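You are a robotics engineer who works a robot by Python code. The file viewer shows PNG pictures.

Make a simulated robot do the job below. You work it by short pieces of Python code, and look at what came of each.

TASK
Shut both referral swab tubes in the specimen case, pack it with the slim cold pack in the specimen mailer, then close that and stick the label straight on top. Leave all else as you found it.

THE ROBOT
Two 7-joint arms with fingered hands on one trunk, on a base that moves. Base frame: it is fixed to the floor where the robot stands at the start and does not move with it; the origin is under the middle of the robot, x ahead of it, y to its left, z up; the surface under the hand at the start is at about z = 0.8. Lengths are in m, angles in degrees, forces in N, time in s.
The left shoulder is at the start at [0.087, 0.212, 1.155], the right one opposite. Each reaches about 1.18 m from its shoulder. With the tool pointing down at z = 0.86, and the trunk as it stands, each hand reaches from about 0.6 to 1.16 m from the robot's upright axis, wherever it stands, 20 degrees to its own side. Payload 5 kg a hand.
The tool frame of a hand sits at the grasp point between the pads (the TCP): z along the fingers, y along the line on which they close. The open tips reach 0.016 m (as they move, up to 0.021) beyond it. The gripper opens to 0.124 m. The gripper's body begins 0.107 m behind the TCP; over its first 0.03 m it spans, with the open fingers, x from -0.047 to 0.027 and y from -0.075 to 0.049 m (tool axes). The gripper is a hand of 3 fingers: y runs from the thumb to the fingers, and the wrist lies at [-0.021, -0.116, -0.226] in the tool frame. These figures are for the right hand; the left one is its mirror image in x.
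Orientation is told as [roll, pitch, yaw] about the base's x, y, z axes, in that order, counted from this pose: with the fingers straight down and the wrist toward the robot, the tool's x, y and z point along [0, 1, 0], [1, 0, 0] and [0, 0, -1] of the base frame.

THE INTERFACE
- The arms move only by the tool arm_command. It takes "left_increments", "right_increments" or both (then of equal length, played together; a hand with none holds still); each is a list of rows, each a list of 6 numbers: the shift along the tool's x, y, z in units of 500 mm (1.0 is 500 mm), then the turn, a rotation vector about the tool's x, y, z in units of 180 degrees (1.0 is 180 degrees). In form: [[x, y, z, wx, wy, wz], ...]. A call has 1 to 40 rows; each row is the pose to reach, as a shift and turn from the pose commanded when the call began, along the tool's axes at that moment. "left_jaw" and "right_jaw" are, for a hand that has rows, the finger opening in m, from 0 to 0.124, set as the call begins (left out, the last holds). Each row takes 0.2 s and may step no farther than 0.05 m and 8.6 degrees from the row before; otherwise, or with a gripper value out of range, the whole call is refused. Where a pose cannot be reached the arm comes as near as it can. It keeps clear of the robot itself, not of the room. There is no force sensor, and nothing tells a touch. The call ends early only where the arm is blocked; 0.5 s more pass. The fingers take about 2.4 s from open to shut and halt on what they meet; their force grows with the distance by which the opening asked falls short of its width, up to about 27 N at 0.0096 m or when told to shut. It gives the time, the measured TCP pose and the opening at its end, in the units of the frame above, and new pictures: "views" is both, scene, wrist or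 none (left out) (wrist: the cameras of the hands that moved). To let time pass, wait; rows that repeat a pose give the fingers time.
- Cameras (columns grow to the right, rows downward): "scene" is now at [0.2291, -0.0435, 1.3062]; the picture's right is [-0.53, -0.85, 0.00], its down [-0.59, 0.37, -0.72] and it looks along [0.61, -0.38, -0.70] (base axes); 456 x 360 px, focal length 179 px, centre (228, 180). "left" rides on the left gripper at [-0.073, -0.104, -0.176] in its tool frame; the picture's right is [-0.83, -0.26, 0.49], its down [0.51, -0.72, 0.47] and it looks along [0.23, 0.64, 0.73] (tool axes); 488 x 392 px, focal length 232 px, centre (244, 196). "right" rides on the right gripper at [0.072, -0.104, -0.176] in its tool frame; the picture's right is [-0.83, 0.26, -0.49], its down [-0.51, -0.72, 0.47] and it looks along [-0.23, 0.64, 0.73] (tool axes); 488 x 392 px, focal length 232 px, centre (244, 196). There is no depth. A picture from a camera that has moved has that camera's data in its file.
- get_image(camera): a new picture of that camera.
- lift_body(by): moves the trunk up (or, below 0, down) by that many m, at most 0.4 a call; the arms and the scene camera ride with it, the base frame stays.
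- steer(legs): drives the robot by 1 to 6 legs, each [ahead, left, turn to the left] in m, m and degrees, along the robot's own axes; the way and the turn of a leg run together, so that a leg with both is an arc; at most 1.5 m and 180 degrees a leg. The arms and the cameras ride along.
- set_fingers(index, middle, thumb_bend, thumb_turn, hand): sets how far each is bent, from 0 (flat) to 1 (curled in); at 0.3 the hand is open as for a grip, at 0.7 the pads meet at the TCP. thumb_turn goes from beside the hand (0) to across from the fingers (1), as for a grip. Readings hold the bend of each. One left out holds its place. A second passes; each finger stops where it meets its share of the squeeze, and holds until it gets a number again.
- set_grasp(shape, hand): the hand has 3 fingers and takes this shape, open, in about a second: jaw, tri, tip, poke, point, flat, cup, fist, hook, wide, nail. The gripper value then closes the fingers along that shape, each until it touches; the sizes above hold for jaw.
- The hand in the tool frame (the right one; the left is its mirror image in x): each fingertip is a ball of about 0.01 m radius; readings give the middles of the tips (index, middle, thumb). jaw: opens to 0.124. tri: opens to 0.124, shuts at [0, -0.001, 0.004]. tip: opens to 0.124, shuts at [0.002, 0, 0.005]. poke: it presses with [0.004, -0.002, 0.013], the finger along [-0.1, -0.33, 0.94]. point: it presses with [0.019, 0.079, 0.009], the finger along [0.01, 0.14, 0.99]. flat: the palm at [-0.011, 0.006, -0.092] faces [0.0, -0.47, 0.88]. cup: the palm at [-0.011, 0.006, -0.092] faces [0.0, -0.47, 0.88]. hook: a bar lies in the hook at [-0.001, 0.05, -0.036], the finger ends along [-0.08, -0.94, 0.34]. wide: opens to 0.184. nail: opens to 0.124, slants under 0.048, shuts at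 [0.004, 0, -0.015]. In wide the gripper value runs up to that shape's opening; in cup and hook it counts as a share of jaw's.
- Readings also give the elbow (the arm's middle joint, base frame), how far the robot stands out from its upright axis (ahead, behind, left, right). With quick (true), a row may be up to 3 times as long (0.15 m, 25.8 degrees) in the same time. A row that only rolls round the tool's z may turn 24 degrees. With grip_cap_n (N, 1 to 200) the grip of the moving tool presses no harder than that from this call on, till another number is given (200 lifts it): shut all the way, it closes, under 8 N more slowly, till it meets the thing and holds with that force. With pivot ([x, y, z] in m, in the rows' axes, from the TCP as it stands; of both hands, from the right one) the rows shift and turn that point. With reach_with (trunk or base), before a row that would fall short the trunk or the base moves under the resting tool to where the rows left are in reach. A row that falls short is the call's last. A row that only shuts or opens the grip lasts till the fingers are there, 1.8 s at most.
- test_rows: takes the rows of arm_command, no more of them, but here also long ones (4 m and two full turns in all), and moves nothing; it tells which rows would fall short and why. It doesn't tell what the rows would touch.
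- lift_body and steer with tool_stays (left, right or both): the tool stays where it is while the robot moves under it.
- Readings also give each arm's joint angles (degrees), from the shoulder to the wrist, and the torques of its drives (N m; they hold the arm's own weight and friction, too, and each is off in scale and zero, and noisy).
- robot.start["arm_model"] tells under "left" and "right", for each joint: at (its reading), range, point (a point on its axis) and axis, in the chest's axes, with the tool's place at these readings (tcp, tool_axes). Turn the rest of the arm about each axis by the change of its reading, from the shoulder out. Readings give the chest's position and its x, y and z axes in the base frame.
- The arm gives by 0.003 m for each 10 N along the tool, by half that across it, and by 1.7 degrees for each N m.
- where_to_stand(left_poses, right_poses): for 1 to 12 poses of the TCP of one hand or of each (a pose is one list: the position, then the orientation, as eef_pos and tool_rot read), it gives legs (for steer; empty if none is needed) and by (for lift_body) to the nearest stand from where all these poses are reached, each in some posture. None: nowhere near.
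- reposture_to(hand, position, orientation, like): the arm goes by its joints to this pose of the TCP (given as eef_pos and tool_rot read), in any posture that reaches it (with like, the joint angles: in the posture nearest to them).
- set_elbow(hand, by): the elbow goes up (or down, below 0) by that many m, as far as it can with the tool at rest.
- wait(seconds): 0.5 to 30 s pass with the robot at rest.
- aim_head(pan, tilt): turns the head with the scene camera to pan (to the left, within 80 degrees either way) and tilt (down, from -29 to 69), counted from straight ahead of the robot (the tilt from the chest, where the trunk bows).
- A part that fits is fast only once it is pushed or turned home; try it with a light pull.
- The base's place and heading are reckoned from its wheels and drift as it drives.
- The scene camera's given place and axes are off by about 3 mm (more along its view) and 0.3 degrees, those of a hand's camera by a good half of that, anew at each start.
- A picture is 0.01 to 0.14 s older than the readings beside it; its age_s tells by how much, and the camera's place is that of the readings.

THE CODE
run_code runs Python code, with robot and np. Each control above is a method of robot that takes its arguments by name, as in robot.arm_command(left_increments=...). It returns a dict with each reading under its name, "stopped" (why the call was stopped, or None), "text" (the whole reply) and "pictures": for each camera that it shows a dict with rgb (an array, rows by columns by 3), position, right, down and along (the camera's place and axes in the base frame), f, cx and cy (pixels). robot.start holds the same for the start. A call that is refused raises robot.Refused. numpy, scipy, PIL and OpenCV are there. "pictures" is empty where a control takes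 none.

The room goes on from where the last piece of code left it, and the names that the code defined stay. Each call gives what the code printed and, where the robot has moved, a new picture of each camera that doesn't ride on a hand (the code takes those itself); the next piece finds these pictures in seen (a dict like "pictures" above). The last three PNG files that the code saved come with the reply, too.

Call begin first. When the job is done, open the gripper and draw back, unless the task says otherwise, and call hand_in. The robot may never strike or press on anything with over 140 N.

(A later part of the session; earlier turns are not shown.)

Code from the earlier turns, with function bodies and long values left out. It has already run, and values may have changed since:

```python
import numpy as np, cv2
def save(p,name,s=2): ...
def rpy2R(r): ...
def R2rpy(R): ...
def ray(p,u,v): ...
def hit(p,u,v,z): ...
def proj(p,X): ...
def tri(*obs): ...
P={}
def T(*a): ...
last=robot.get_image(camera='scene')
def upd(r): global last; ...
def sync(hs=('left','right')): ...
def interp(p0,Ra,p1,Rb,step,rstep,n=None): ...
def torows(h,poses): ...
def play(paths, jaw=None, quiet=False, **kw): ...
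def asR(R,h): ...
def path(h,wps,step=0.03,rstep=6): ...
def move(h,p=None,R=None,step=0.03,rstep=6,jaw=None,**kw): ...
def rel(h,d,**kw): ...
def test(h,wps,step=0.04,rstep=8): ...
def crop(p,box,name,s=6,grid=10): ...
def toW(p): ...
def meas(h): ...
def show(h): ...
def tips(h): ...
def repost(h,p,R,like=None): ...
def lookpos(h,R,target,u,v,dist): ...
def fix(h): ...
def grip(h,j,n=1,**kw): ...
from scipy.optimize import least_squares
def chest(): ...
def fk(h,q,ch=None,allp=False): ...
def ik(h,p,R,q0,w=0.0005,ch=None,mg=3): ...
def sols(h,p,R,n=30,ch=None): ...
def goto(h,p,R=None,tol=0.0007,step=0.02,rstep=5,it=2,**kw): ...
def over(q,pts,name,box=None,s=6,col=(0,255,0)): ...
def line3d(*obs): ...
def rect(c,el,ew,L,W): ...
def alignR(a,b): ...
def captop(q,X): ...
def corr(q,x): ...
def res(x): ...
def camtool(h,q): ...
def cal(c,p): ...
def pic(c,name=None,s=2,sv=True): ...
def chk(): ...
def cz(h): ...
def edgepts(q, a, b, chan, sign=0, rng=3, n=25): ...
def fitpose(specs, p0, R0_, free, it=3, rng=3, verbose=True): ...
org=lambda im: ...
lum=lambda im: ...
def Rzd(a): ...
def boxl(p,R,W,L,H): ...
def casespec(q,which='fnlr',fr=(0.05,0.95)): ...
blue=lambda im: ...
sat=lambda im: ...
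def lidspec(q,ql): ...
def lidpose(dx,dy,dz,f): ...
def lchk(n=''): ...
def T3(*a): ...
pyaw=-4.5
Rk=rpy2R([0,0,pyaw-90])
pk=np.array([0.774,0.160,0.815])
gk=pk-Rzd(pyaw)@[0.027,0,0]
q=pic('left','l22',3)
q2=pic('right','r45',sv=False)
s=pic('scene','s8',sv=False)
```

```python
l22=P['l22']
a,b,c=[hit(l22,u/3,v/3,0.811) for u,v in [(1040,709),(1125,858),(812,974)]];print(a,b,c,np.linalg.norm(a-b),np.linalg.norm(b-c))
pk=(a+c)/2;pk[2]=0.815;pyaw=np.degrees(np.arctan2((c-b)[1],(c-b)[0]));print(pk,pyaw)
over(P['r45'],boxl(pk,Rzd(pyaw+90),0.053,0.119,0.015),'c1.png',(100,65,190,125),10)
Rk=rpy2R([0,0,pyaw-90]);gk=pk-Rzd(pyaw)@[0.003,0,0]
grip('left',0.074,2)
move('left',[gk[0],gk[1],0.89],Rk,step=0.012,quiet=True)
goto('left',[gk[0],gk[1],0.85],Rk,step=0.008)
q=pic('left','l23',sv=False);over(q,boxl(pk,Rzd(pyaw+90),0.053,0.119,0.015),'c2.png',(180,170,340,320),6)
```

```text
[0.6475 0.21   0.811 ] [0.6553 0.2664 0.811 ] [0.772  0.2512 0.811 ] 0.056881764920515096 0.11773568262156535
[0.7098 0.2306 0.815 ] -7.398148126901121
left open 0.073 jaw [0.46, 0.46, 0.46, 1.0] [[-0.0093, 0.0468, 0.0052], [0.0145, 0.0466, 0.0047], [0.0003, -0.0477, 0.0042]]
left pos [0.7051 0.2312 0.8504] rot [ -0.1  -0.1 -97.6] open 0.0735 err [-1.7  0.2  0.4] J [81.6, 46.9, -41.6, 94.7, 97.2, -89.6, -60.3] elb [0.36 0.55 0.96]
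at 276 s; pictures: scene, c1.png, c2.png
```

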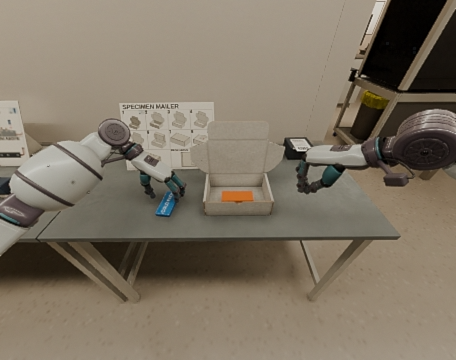

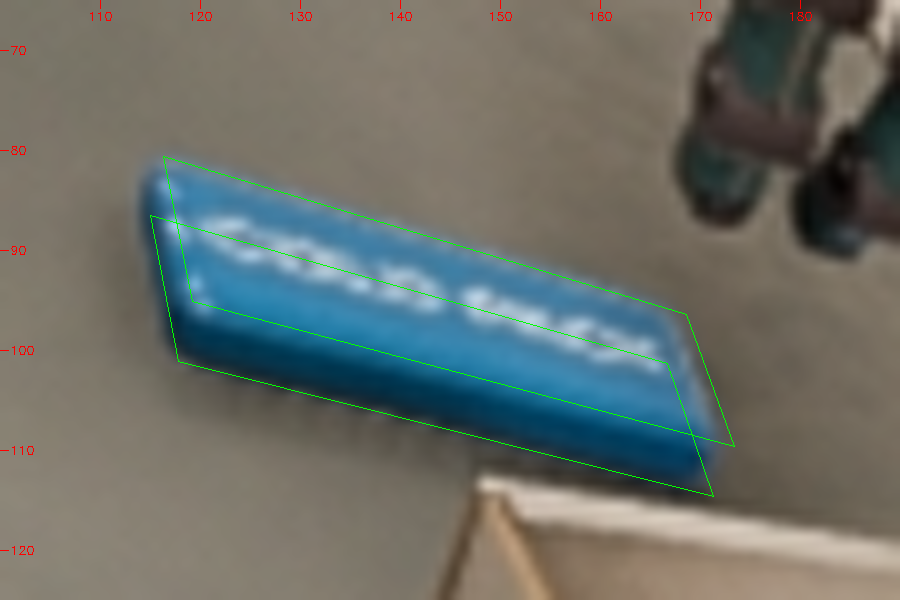

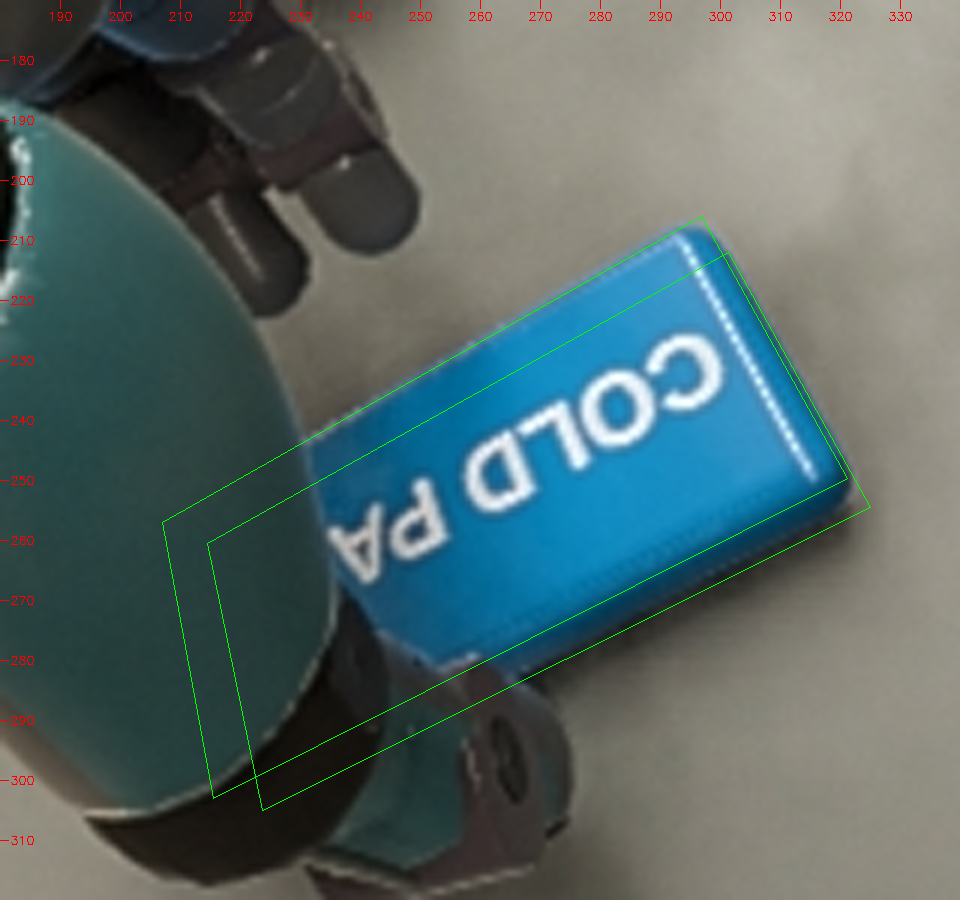

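```python
move('left',[gk[0],gk[1],0.824],Rk,step=0.006,quiet=True);t0=np.array(last['left_joint torques'])
for z in [0.820,0.818,0.8165,0.815,0.8135,0.812]:
    move('left',[gk[0],gk[1],z],Rk,step=0.003,quiet=True);t=np.array(last['left_joint torques']);print(z,np.round(t-t0,1))
    if t[0]-t0[0]<-2:break
rel('left',[0,0,0.001],quiet=True)
grip('left',0.0,4,grip_cap_n=12)
rel('left',[0,0,0.015],step=0.003);upd(robot.wait(seconds=1));print(last['left_opening'],last['left_fingertips'])
q=pic('left','l24',sv=False);crop(q,(180,170,340,320),'c2.png',6);q2=pic('right','r46',sv=False);crop(q2,(100,55,190,125),'c1.png',10)
```

```text
0.82 [-1.5 -1.2  0.2 -0.3  0.2 -0.1 -0. ]
0.818 [-1.  -0.6  0.3 -0.3 -0.  -0.   0. ]
0.8165 [-1.5  0.   0.2 -0.3  0.2  0.  -0. ]
0.815 [-1.3  0.1  0.2  0.   0.1 -0.   0. ]
0.8135 [-2.7  0.5 -1.  -0.4  0.  -0.1 -0.1]
left open 0.0499 jaw [0.55, 0.54, 0.53, 1.0] [[-0.0092, 0.0331, 0.0054], [0.0147, 0.0339, 0.0047], [-0.0002, -0.0373, 0.0027]]
left pos [0.7034 0.2319 0.8302] rot [ -0.2  -0.1 -97.8] open 0.0482 err [-3.4  0.9  0.7] J [80.6, 47.0, -42.5, 94.3, 96.8, -88.1, -61.6] elb [0.36 0.55 0.96]
0.0482 [[-0.0079, 0.0335, 0.0048], [0.0147, 0.0339, 0.0047], [0.0, -0.0369, 0.0036]]
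at 285 s; pictures: scene, c2.png, c1.png
```

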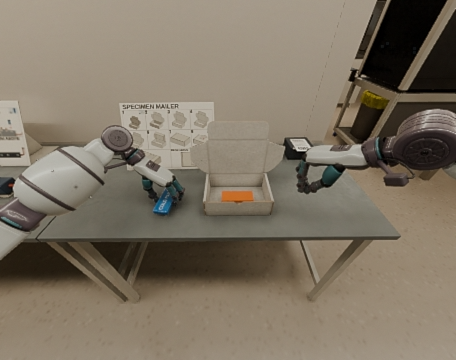

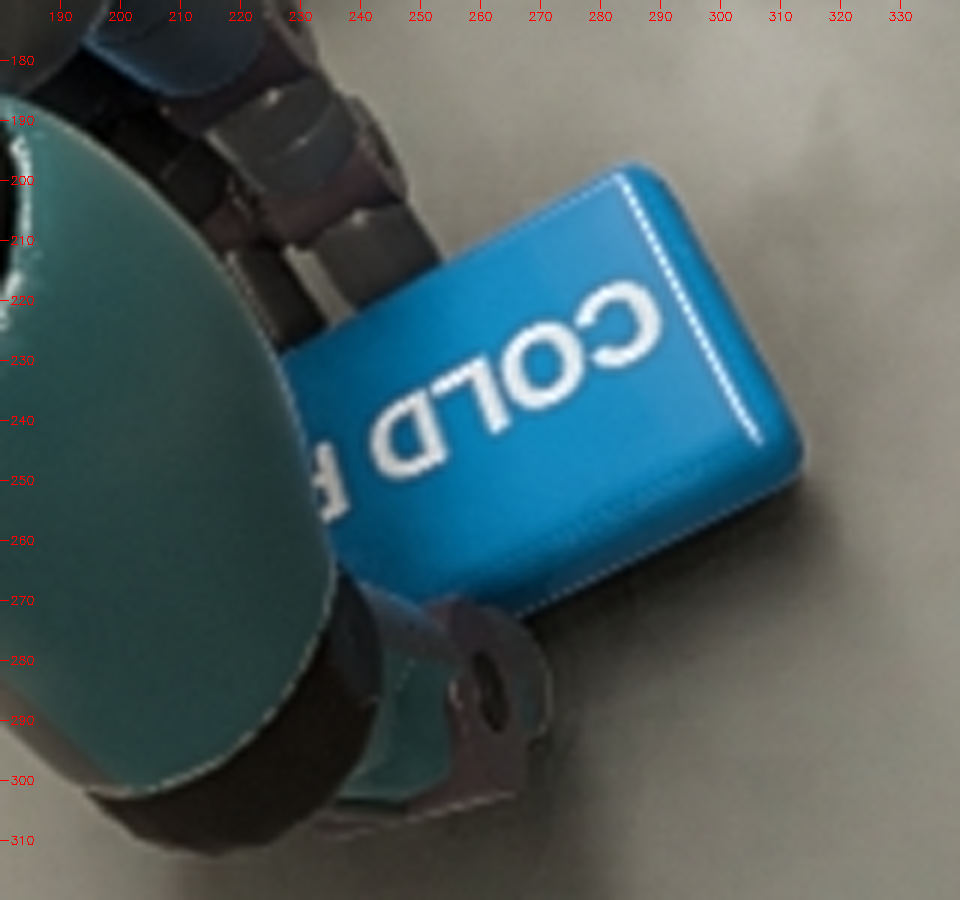

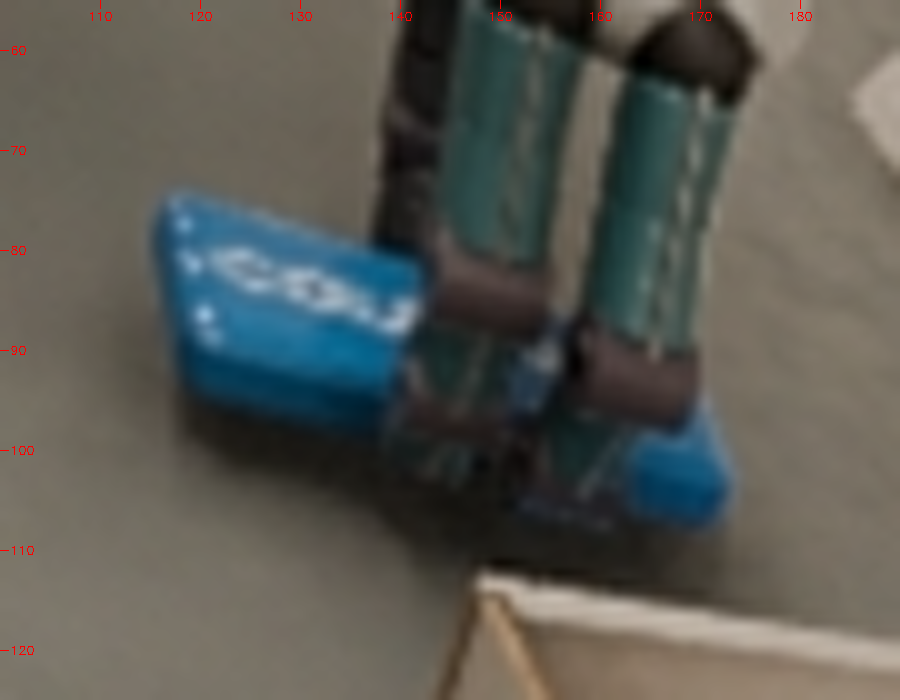

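```python
a,b,d_=[hit(P['r43'],u/2,v/2,0.828) for u,v in [(341,434),(300,503),(494,513)]];ccase=(b+d_)/2;print(a,b,d_,ccase)
ph,Rh=camtool('left',P['l24']);pkT=Rh.T@(pk+[0,0,0.015]-ph);print(pkT)
rel('left',[0,0,0.06],step=0.01,quiet=True)
move('left',[0.70,0.21,0.93],[0,-3,-10],step=0.012,rstep=4)
goto('left',[0.712,ccase[1]-0.005,0.925],[0,-3,0],step=0.012)
goto('left',[ccase[0]+0.001,ccase[1]-0.005,0.865],[0,0,0],step=0.008)
q=pic('left','l25',2);q2=pic('right','r47',sv=False);crop(q2,(130,110,260,250),'c1.png',7)
```

```text
[0.7545 0.0281 0.828 ] [0.7021 0.0277 0.828 ] [ 0.7571 -0.0913  0.828 ] [ 0.7296 -0.0318  0.828 ]
[ 0.0043 -0.0001  0.001 ]
left pos [0.6979 0.2127 0.93  ] rot [  0.3  -3.  -10.3] open 0.049 err [-2.1  2.7  0. ] J [79.4, 52.9, -40.0, 124.4, 47.9, -85.3, 42.1] elb [0.33 0.58 0.98]
left pos [ 0.7129 -0.0362  0.9254] rot [ 0.  -3.2  0.2] open 0.0486 err [0.9 0.6 0.4] J [89.3, 21.8, -55.8, 116.1, 27.2, -106.0, 62.7] elb [0.48 0.36 0.94]
left pos [ 0.7291 -0.0371  0.865 ] rot [ 0.1 -0.2  0.2] open 0.0486 err [-1.5 -0.3  0. ] J [86.2, 21.9, -57.4, 111.2, 26.5, -100.9, 61.6] elb [0.46 0.36 0.92]
at 300 s; pictures: scene, l25.png, c1.png
```

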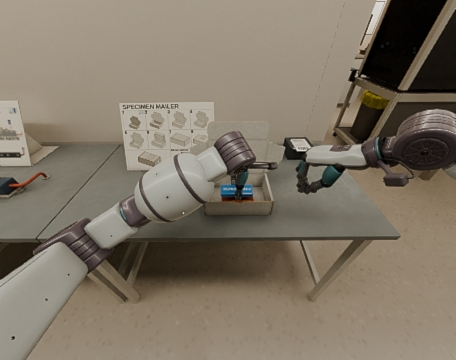

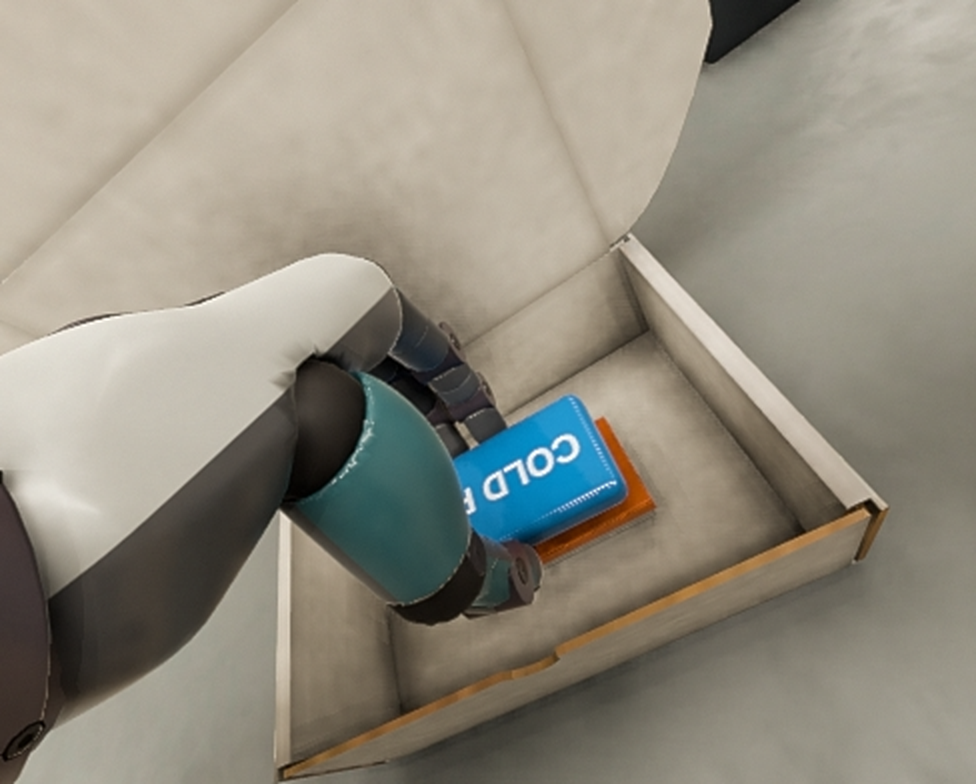

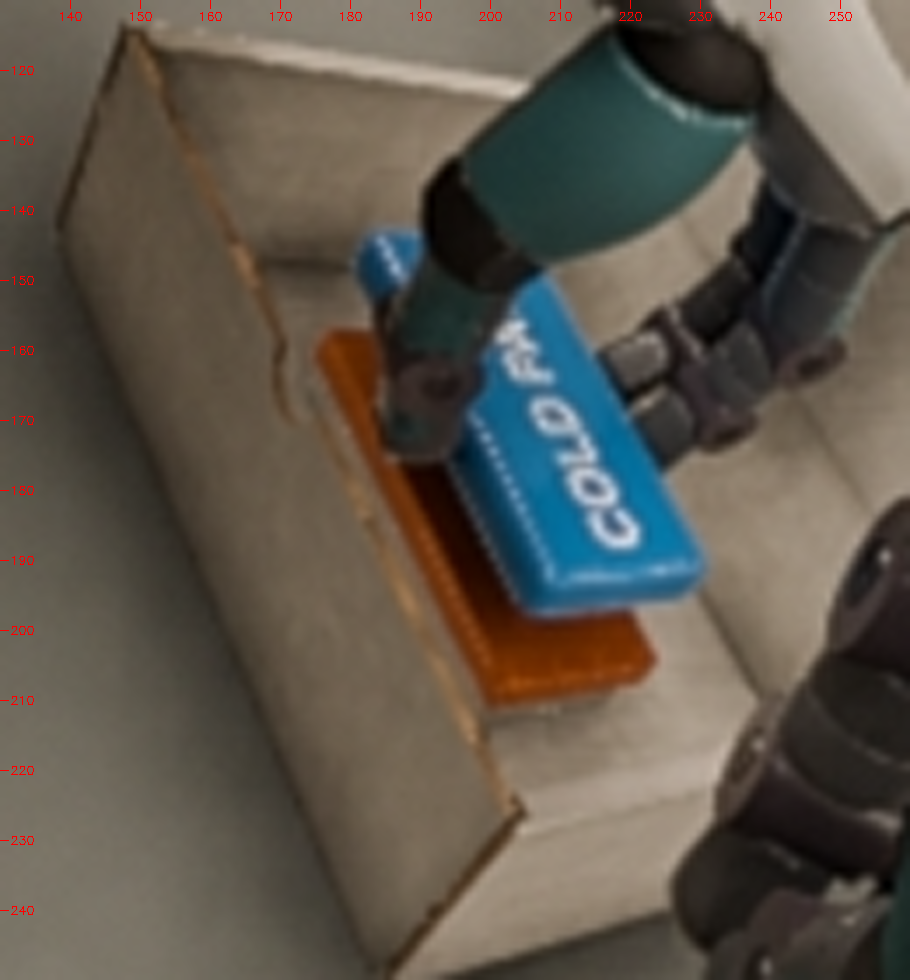

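```python
xy=[ccase[0],ccase[1]-0.006]
move('left',xy+[0.851],[0,0,0],step=0.005,quiet=True);t0=np.array(last['left_joint torques'])
for z in [0.847,0.845,0.843,0.8415,0.84]:
    move('left',xy+[z],[0,0,0],step=0.003,quiet=True);t=np.array(last['left_joint torques']);print(z,np.round(t-t0,1))
    if t[0]-t0[0]<-1.5:break
q=pic('left','l26',sv=False);crop(q,(200,170,340,300),'c2.png',7);q2=pic('right','r48',sv=False);crop(q2,(130,110,260,250),'c1.png',7)
```

```text
0.847 [-0.5 -0.2  0.1  0.   0.   0.  -0. ]
0.845 [-1.8  0.3 -0.8 -1.   0.4 -0.1 -0.1]
at 303 s; pictures: scene, c2.png, c1.png
```

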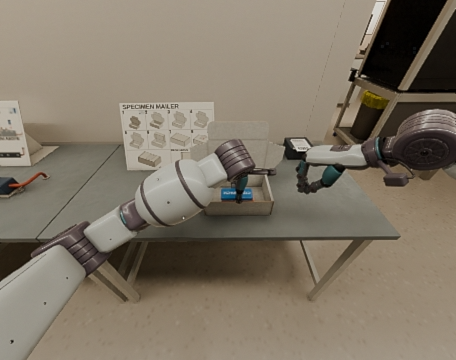

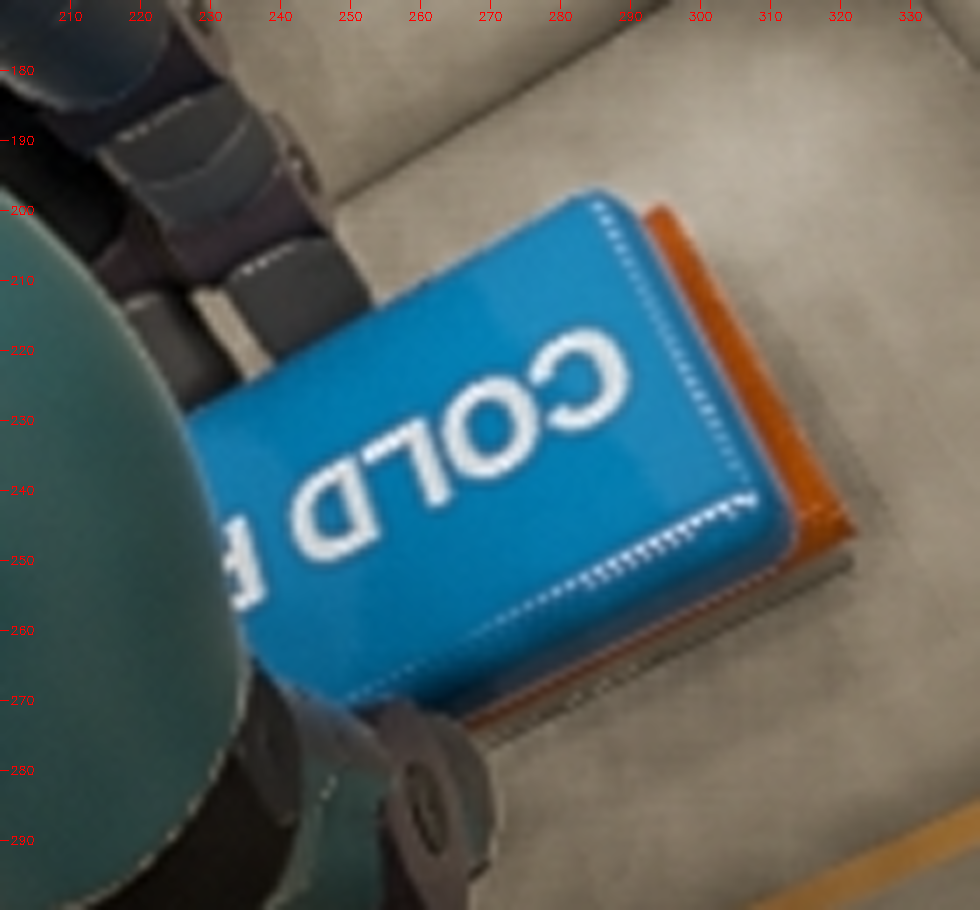

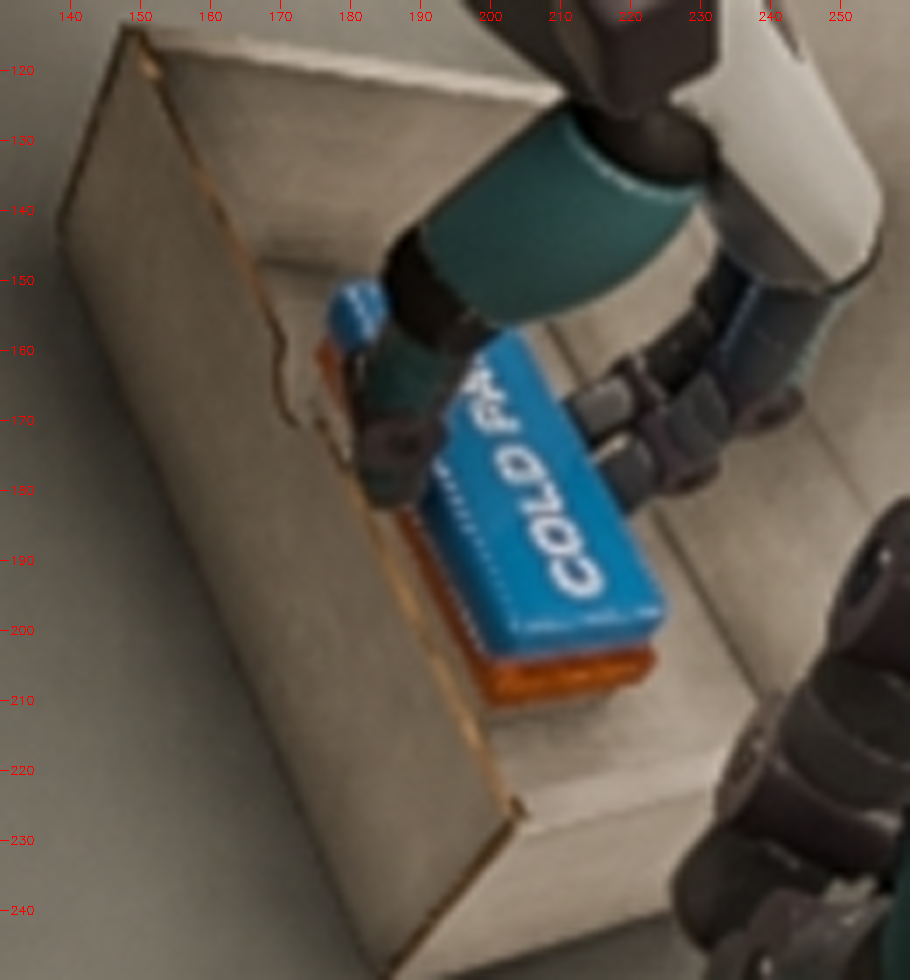

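```python
grip('left',0.066,2)
play({'left':path('left',[([0.724,xy[1],0.88],[0,0,0]),([0.70,xy[1],0.94],[0,-5,0]),([0.68,0.16,0.98],[0,-5,-15])],0.012)})
q=pic('left','l27',2);q2=pic('right','r49',2)
```

```text
left open 0.0658 jaw [0.49, 0.49, 0.49, 1.0] [[-0.0073, 0.0417, 0.0052], [0.0157, 0.0435, 0.0039], [0.0, -0.0435, 0.0034]]
left pos [0.6778 0.1588 0.9803] rot [  0.3  -5.  -15.1] open 0.0661 err [-2.2 -1.2  0.3] J [83.8, 47.8, -39.4, 128.1, 49.2, -91.0, 42.4] elb [0.37 0.55 0.98]
at 310 s; pictures: scene, l27.png, r49.png
```

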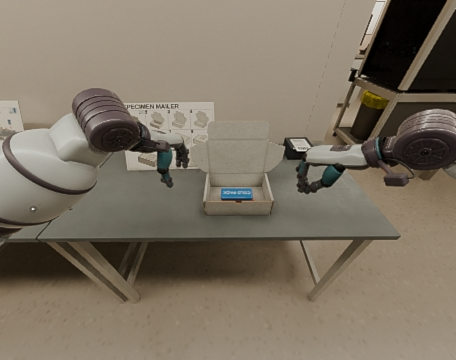

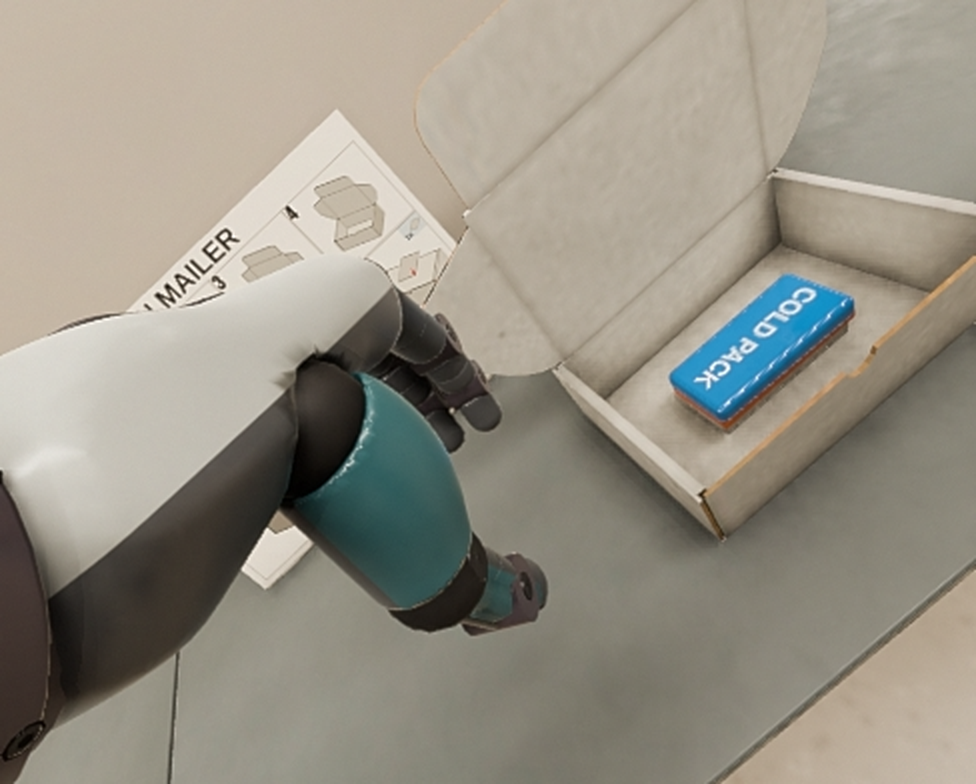

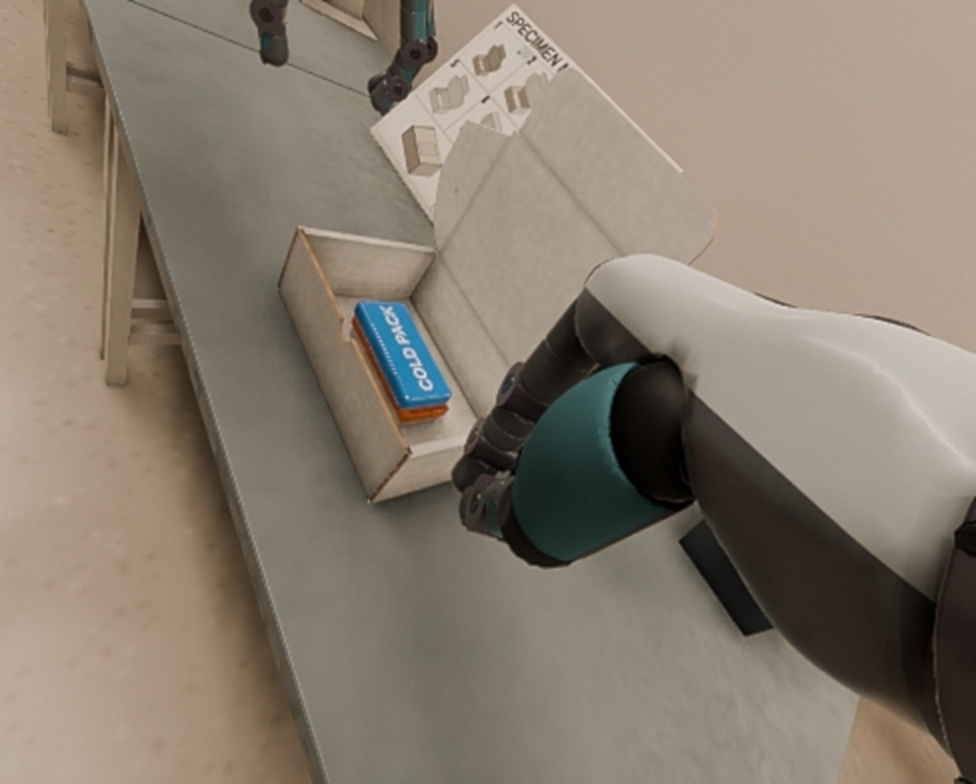

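```python
fix('left');fix('right')
upd(robot.set_grasp(shape='poke',hand='right'));print(last['right_fingertips'],last['right_bend'])
fix('right')
move('right',[0.72,-0.32,1.0],[40,0,20],step=0.03)
grip('left',0.06,2)
play({'left':path('left',[([0.68,0.12,1.14],[0,0,0]),([0.80,0.015,1.14],[0,0,0])],0.025)})
q=pic('left','l28',2);q2=pic('right','r50',2)
```

```text
[[0.0036, 0.0056, 0.0053], [-0.0133, -0.0038, -0.0542], [0.0148, 0.0, -0.0454]] [0.69, 0.92, 1.0, 0.93]
right pos [ 0.7195 -0.3198  0.999 ] rot [40.2  0.2 20.2] open 0.0 err [-0.5  0.2 -1. ] J [98.1, 72.5, -61.7, 98.7, 118.7, -55.8, 8.9] elb [ 0.25 -0.66  1.11]
left open 0.0595 jaw [0.51, 0.5, 0.51, 1.0] [[-0.008, 0.0393, 0.005], [0.0163, 0.0406, 0.005], [0.0004, -0.0401, 0.0042]]
left pos [0.8014 0.018  1.1428] rot [-0.1  0.1  0.1] open 0.0598 err [1.4 3.  2.8] J [122.6, 28.2, -66.0, 98.2, 59.2, -98.4, 61.0] elb [0.52 0.41 1.19]
at 318 s; pictures: scene, l28.png, r50.png
```

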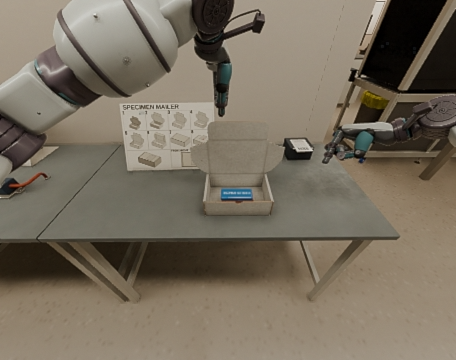

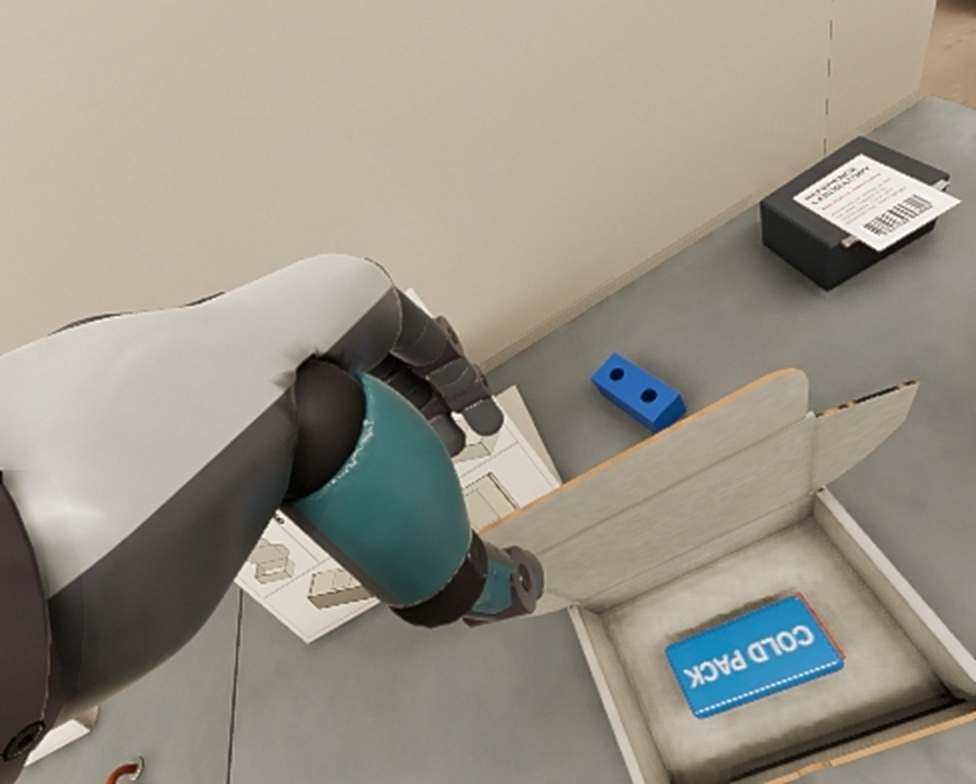

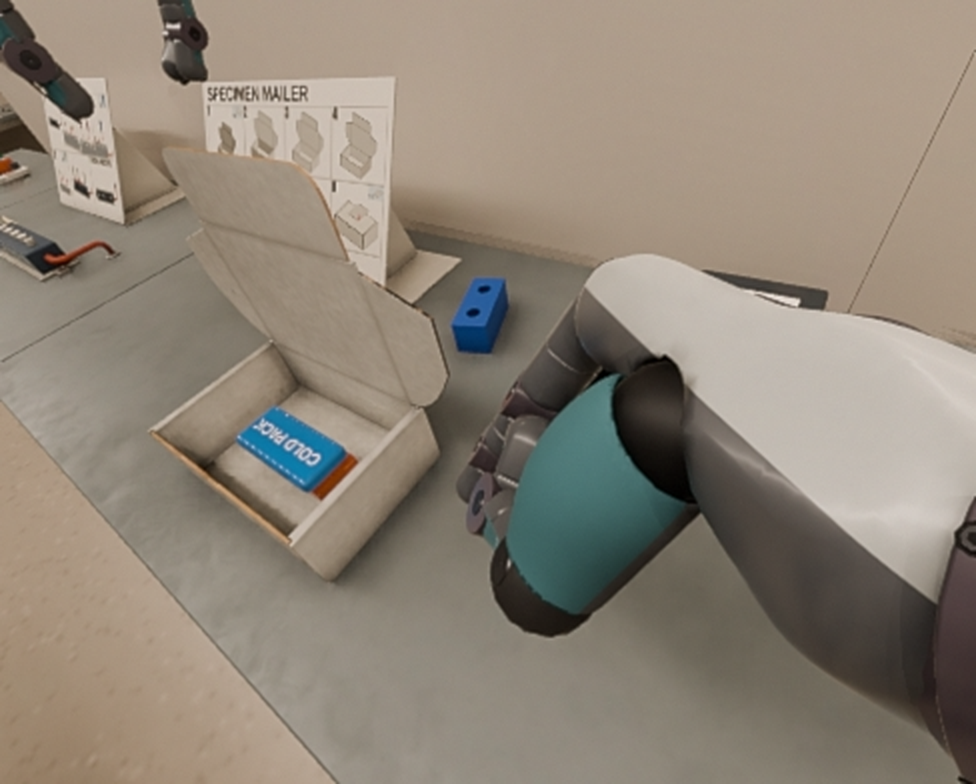

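```python
M=dict(x=0.8025,y=-0.033,z=0.875,yaw=0.,th=90.,R=0.,L=0.,F=0.)
HW,LD,FW,FF=0.105,0.149,0.066,0.068
prof=[(0.002,0),(0.002,0.012),(0.008,0.025),(0.033,0.05),(0.065,0.066),(0.12,0.066),(0.142,0.003)]
def mframe(M):
    Rz=Rzd(M['yaw']);t=np.radians(M['th']);o=np.array([M['x'],M['y'],M['z']])
    return o,Rz@[-np.cos(t),0,np.sin(t)],Rz@[0,1.,0],Rz@[-np.sin(t),0,-np.cos(t)],Rz
def sidept(M,side,s,r,off=0,phi=None):
    o,l,y,m,_=mframe(M);sg=-1 if side=='R' else 1;f=np.radians(M[side] if phi is None else phi)
    return o+s*l+sg*y*(HW+r*np.cos(f)+off*np.sin(f))+m*(r*np.sin(f)-off*np.cos(f))
def frontpt(M,w,r,off=0,phi=None):
    o,l,y,m,_=mframe(M);f=np.radians(M['F'] if phi is None else phi)
    return o+w*y+l*(LD+r*np.cos(f)+off*np.sin(f))+m*(r*np.sin(f)-off*np.cos(f))
def wire(M):
    o,l,y,m,Rz=mframe(M);W=[]
    W.append([o+HW*y,o+HW*y+LD*l,o-HW*y+LD*l,o-HW*y,o+HW*y])
    for sd in 'RL':W.append([sidept(M,sd,s,r) for s,r in prof])
    W.append([frontpt(M,w,r) for w,r in [(0.103,0),(0.103,0.052),(0.098,0.063),(0.087,FF),(-0.087,FF),(-0.098,0.063),(-0.103,0.052),(-0.103,0)]])
    for z in (0,-0.075):W.append([o+Rz@[a,b,z] for a,b in [(0.0015,0.117),(-0.1535,0.117),(-0.1535,-0.117),(0.0015,-0.117)]])
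    return W
over(P['l28'],wire(M),'c1.png',(220,170,488,392),4);over(P['r50'],wire(M),'c2.png',(60,60,240,300),4)
```

```text
at 318 s; pictures: c1.png, c2.png
```

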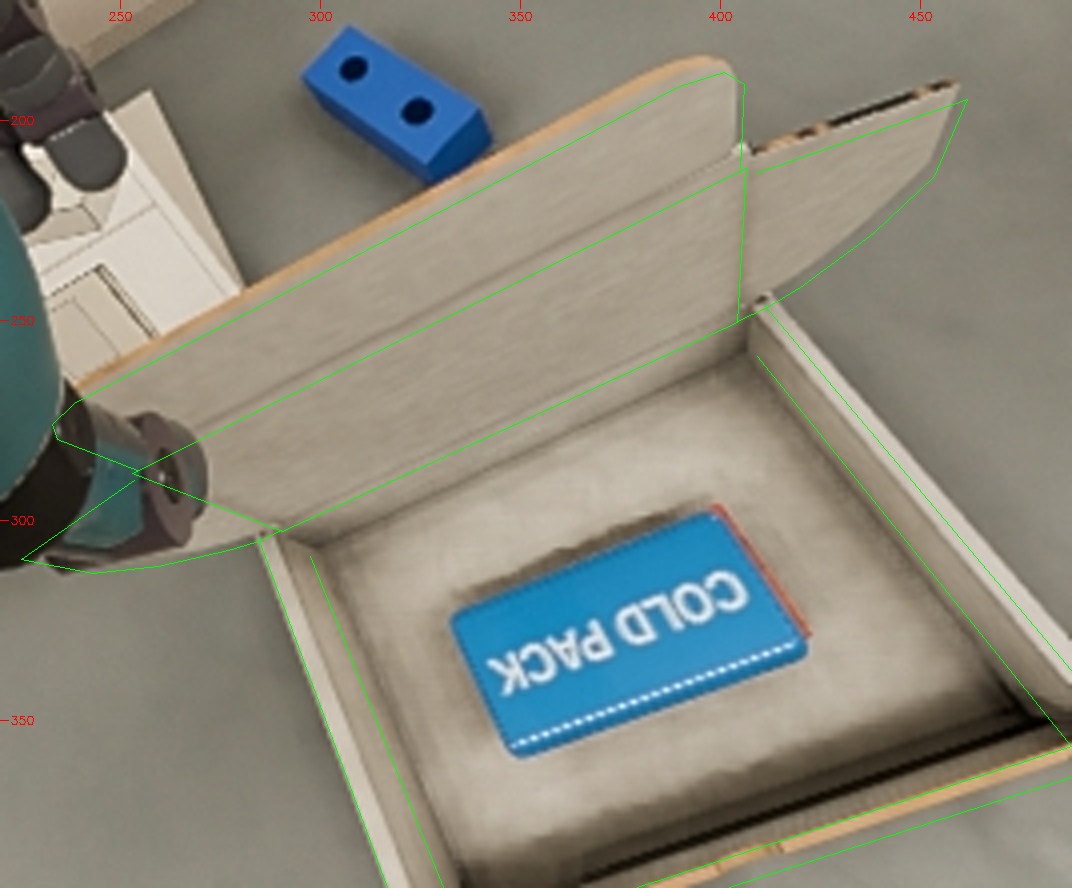

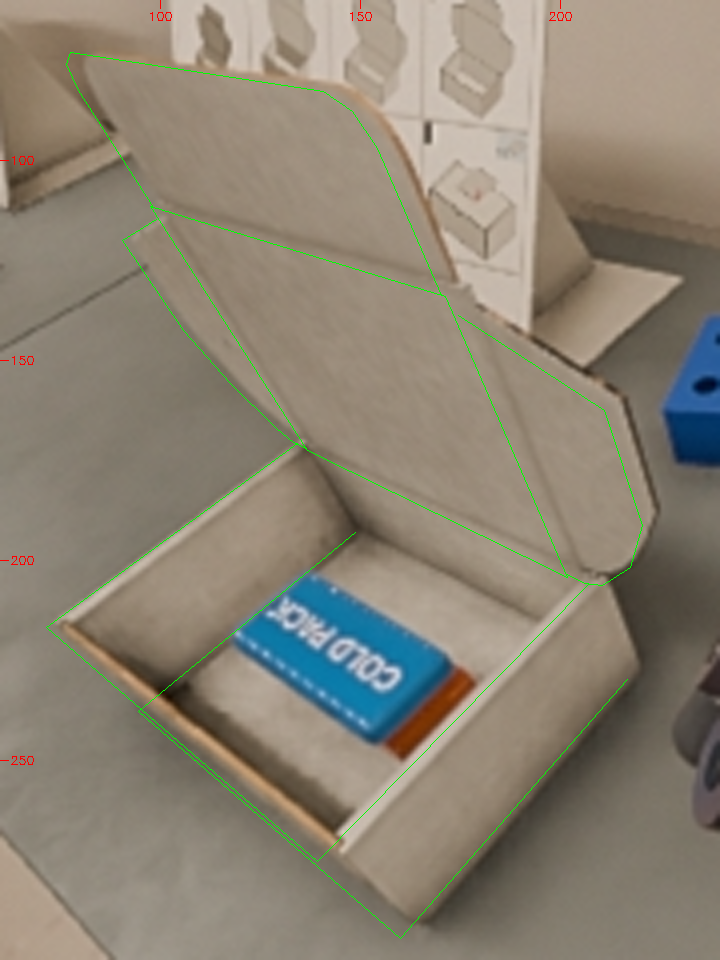

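```python
def mpt(M,n):
    o,l,y,m,Rz=mframe(M)
    if isinstance(n,tuple):
        return frontpt(M,n[1],n[2]) if n[0]=='F' else sidept(M,n[0],n[1],n[2])
    if n in('lidR','lidL'):return o+LD*l+y*(HW+0.002)*(1 if n[-1]=='L' else -1)
    return o+Rz@[-0.1535 if n[0]=='F' else 0.0015,0.117 if n[1]=='L' else -0.117,0 if n[2]=='t' else -0.075]
def mfit(M,obs,keys):
    sc=np.array([0.001 if k in 'xyz' else 1 for k in keys])
    def mk(x): 
        N=dict(M)
        for k,v in zip(keys,x*sc):N[k]=M[k]+v
        return N
    f=lambda x:np.concatenate([proj(q,mpt(mk(x),n))-[u,v] for q,n,u,v in obs])
    s_=least_squares(f,np.zeros(len(keys)),loss='soft_l1');N=mk(s_.x);print({k:round(float(v),4) for k,v in N.items()},np.round(s_.fun,1));return N
r50,l28=P['r50'],P['l28']
M=mfit(M,[(r50,'FRt',145,272.5),(r50,'FRb',166.3,290.5),(r50,'BRb',220,227),(r50,'FLt',74.5,216),(r50,'lidR',175.5,131.8),(r50,('R',0.12,0.066),215.5,158.5),(l28,'lidR',405.3,207),(l28,'BLt',284.5,305),(l28,'BRt',413,244.3),(l28,('R',0.12,0.066),459,191.3)],['x','y','yaw','th','R'])
o,l,y,m,_=mframe(M);hp=o+0.137*l+0.05*y;print(hp)
Rhold=rpy2R([0,0,M['yaw']])
fix('left');goto('left',hp+[0.001,0,0.06],Rhold,step=0.015)
move('left',hp+[0.001,0,0.004],Rhold,step=0.01)
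q2=pic('right','r51',2)
```

```text
{'x': 0.8079, 'y': -0.034, 'z': 0.875, 'yaw': 1.1954, 'th': 89.4529, 'R': 1.5223, 'L': 0.0, 'F': 0.0} [ 0.2  0.1 -1.3  1.6 -0.4  0.5 -0.6  0.7  0.4  0.5 -0.8  1.8  0.3 -0.2
  0.1 -2.2 -4.8 -2.2 -0.7 -0.5]
[0.8055 0.0159 1.012 ]
left pos [0.8072 0.0165 1.0713] rot [-0.2  0.2  1.2] open 0.0598 err [ 0.7  0.6 -0.7] J [117.6, 29.1, -68.5, 100.3, 54.9, -95.1, 63.8] elb [0.52 0.42 1.15]
left pos [0.8071 0.0153 1.0164] rot [-0.2  0.2  1.1] open 0.0598 err [ 0.6 -0.6  0.4] J [114.1, 30.0, -70.6, 101.7, 51.7, -92.2, 65.4] elb [0.51 0.42 1.12]
at 322 s; pictures: scene, r51.png
```

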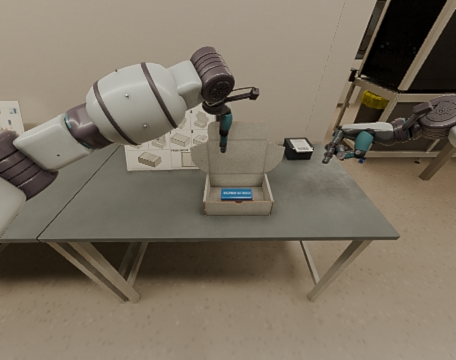

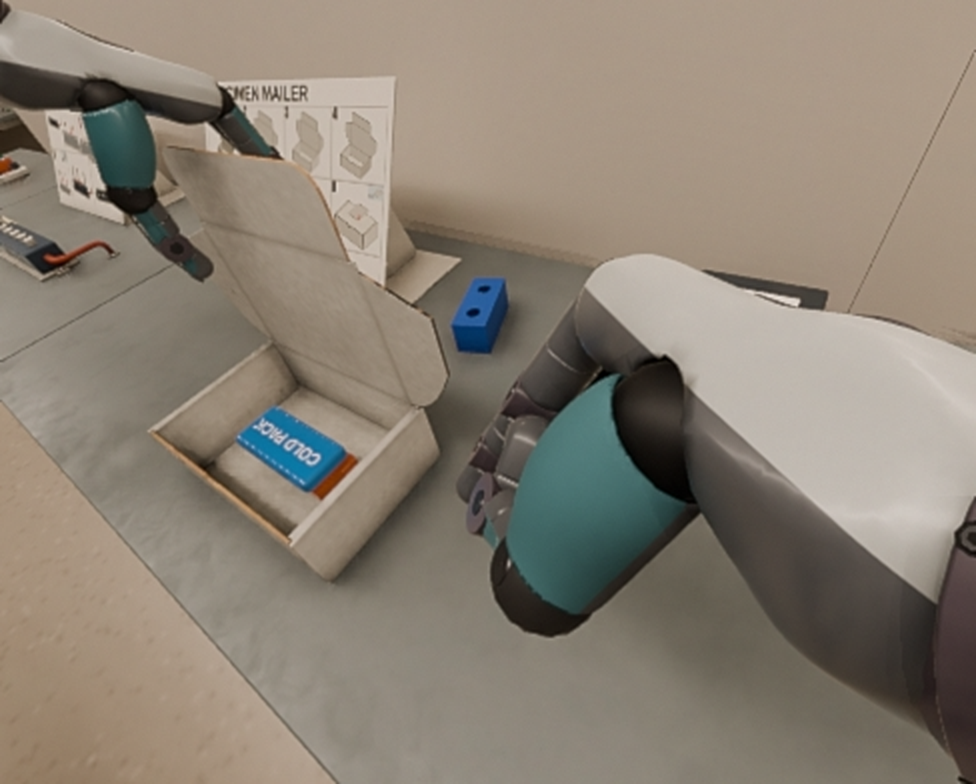

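```python
grip('left',0.0,4,grip_cap_n=8)
BALL={'right':np.array([0.0036,0.0056,0.0053]),'left':np.array([-0.0036,0.0056,0.0053])}
def sweep_pose(side,phi,r=0.05,off=0.011,s=0.09):
    h='right' if side=='R' else 'left';sg=1 if side=='R' else -1
    R=rpy2R([sg*65,0,M['yaw']+sg*(8-max(0,phi-40)*0.45)])
    return sidept(M,side,s,r,off,phi)-R@BALL[h],R
fix('right')
p0,Rs=sweep_pose('R',0,off=0.025)
test('right',[(p0+[0,-0.08,0.02],Rs),(p0,Rs)]+[sweep_pose('R',f) for f in (30,60,90,120,140)])
move('right',p0+[0,-0.08,0.02],Rs,step=0.02);goto('right',p0,Rs,step=0.01)
pic('right','r52',2);pic('left','l29',2)
```

```text
left open 0.0001 jaw [0.7, 0.7, 0.69, 1.0] [[-0.0089, 0.007, 0.0056], [0.0164, 0.0067, 0.005], [-0.0001, -0.0118, 0.0031]]
every row is in reach
right fingertips at the last pose, as now bent (base frame): [[0.694, -0.341, 0.966], [0.641, -0.373, 0.975], [0.653, -0.364, 0.993]]
right pos [ 0.8307 -0.2788  0.986 ] rot [65.2  0.1  9. ] open 0.0 err [ 0.  -3.2  1.8] J [92.5, 61.0, -59.6, 83.5, 135.2, -45.6, 8.6] elb [ 0.32 -0.61  1.06]
right pos [ 0.8306 -0.1963  0.9628] rot [65.1 -0.4  9.4] open 0.0 err [-0.1 -0.7 -1.4] J [92.1, 57.2, -62.3, 88.2, 129.7, -38.0, 13.2] elb [ 0.34 -0.6   1.03]
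at 330 s; pictures: scene, r52.png, l29.png
```

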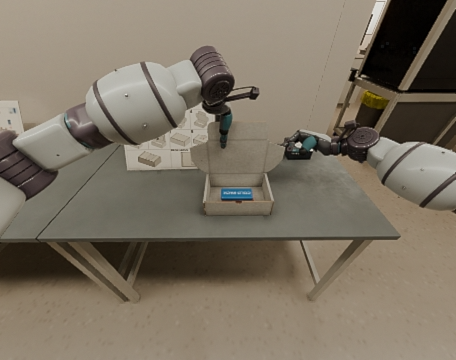

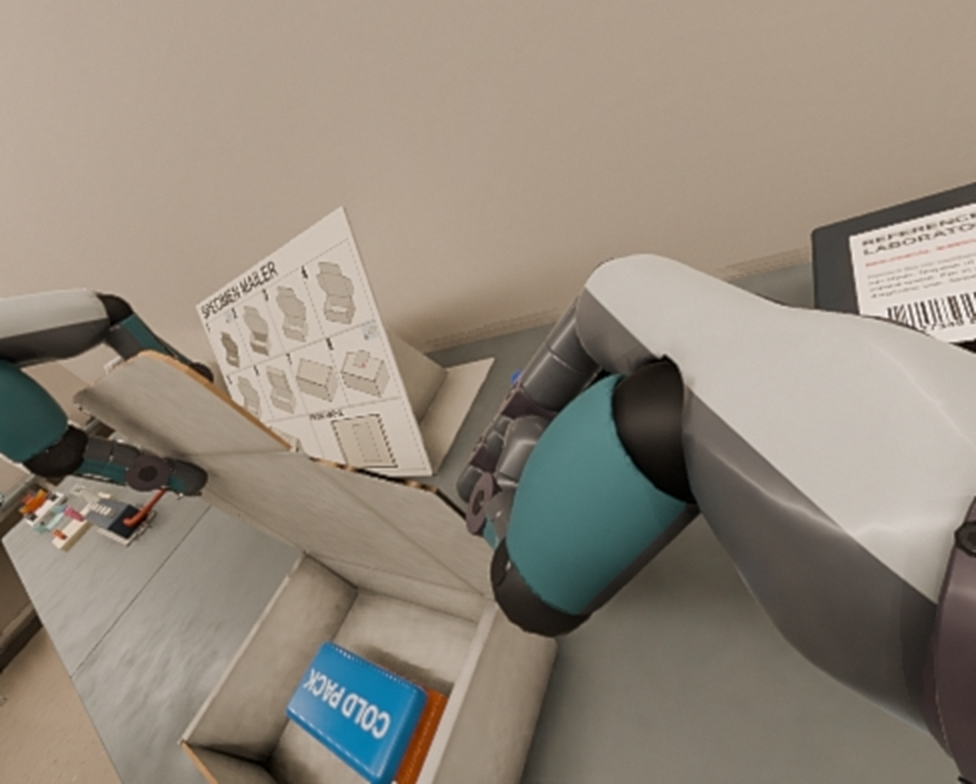

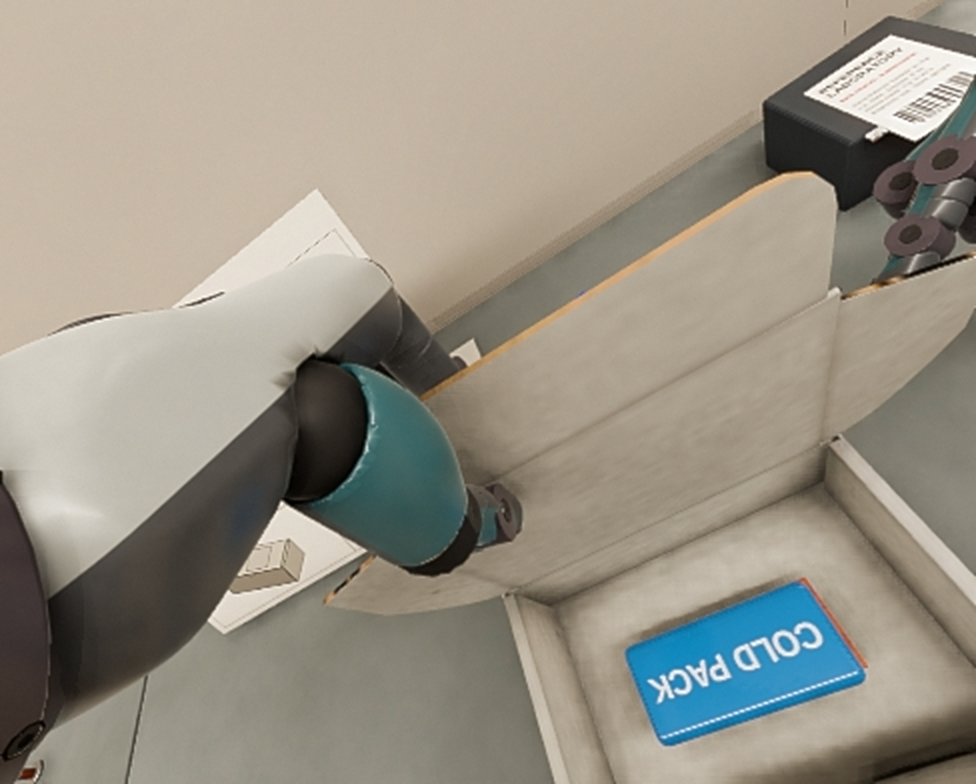

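```python
def sweep(side,f0,f1,d=5,**kw):
    h='right' if side=='R' else 'left';n=int(np.ceil(abs(f1-f0)/d))
    wps=[sweep_pose(side,f,**kw) for f in np.linspace(f0,f1,n+1)]
    return play({h:path(h,wps,0.008,4)})
sweep('R',0,60)
M['R']=60
q=pic('left','l30',sv=False);over(q,wire(M),'c1.png',(200,60,488,392),3);pic('right','r53',2)
```

```text
right pos [ 0.7656 -0.1807  0.9622] rot [65.3  0.1  0.3] open 0.0 err [-0.9  0.  -1.4] J [95.7, 67.4, -72.8, 106.7, 115.6, -19.5, 34.8] elb [ 0.28 -0.64  1.08]
at 334 s; pictures: scene, c1.png, r53.png
```

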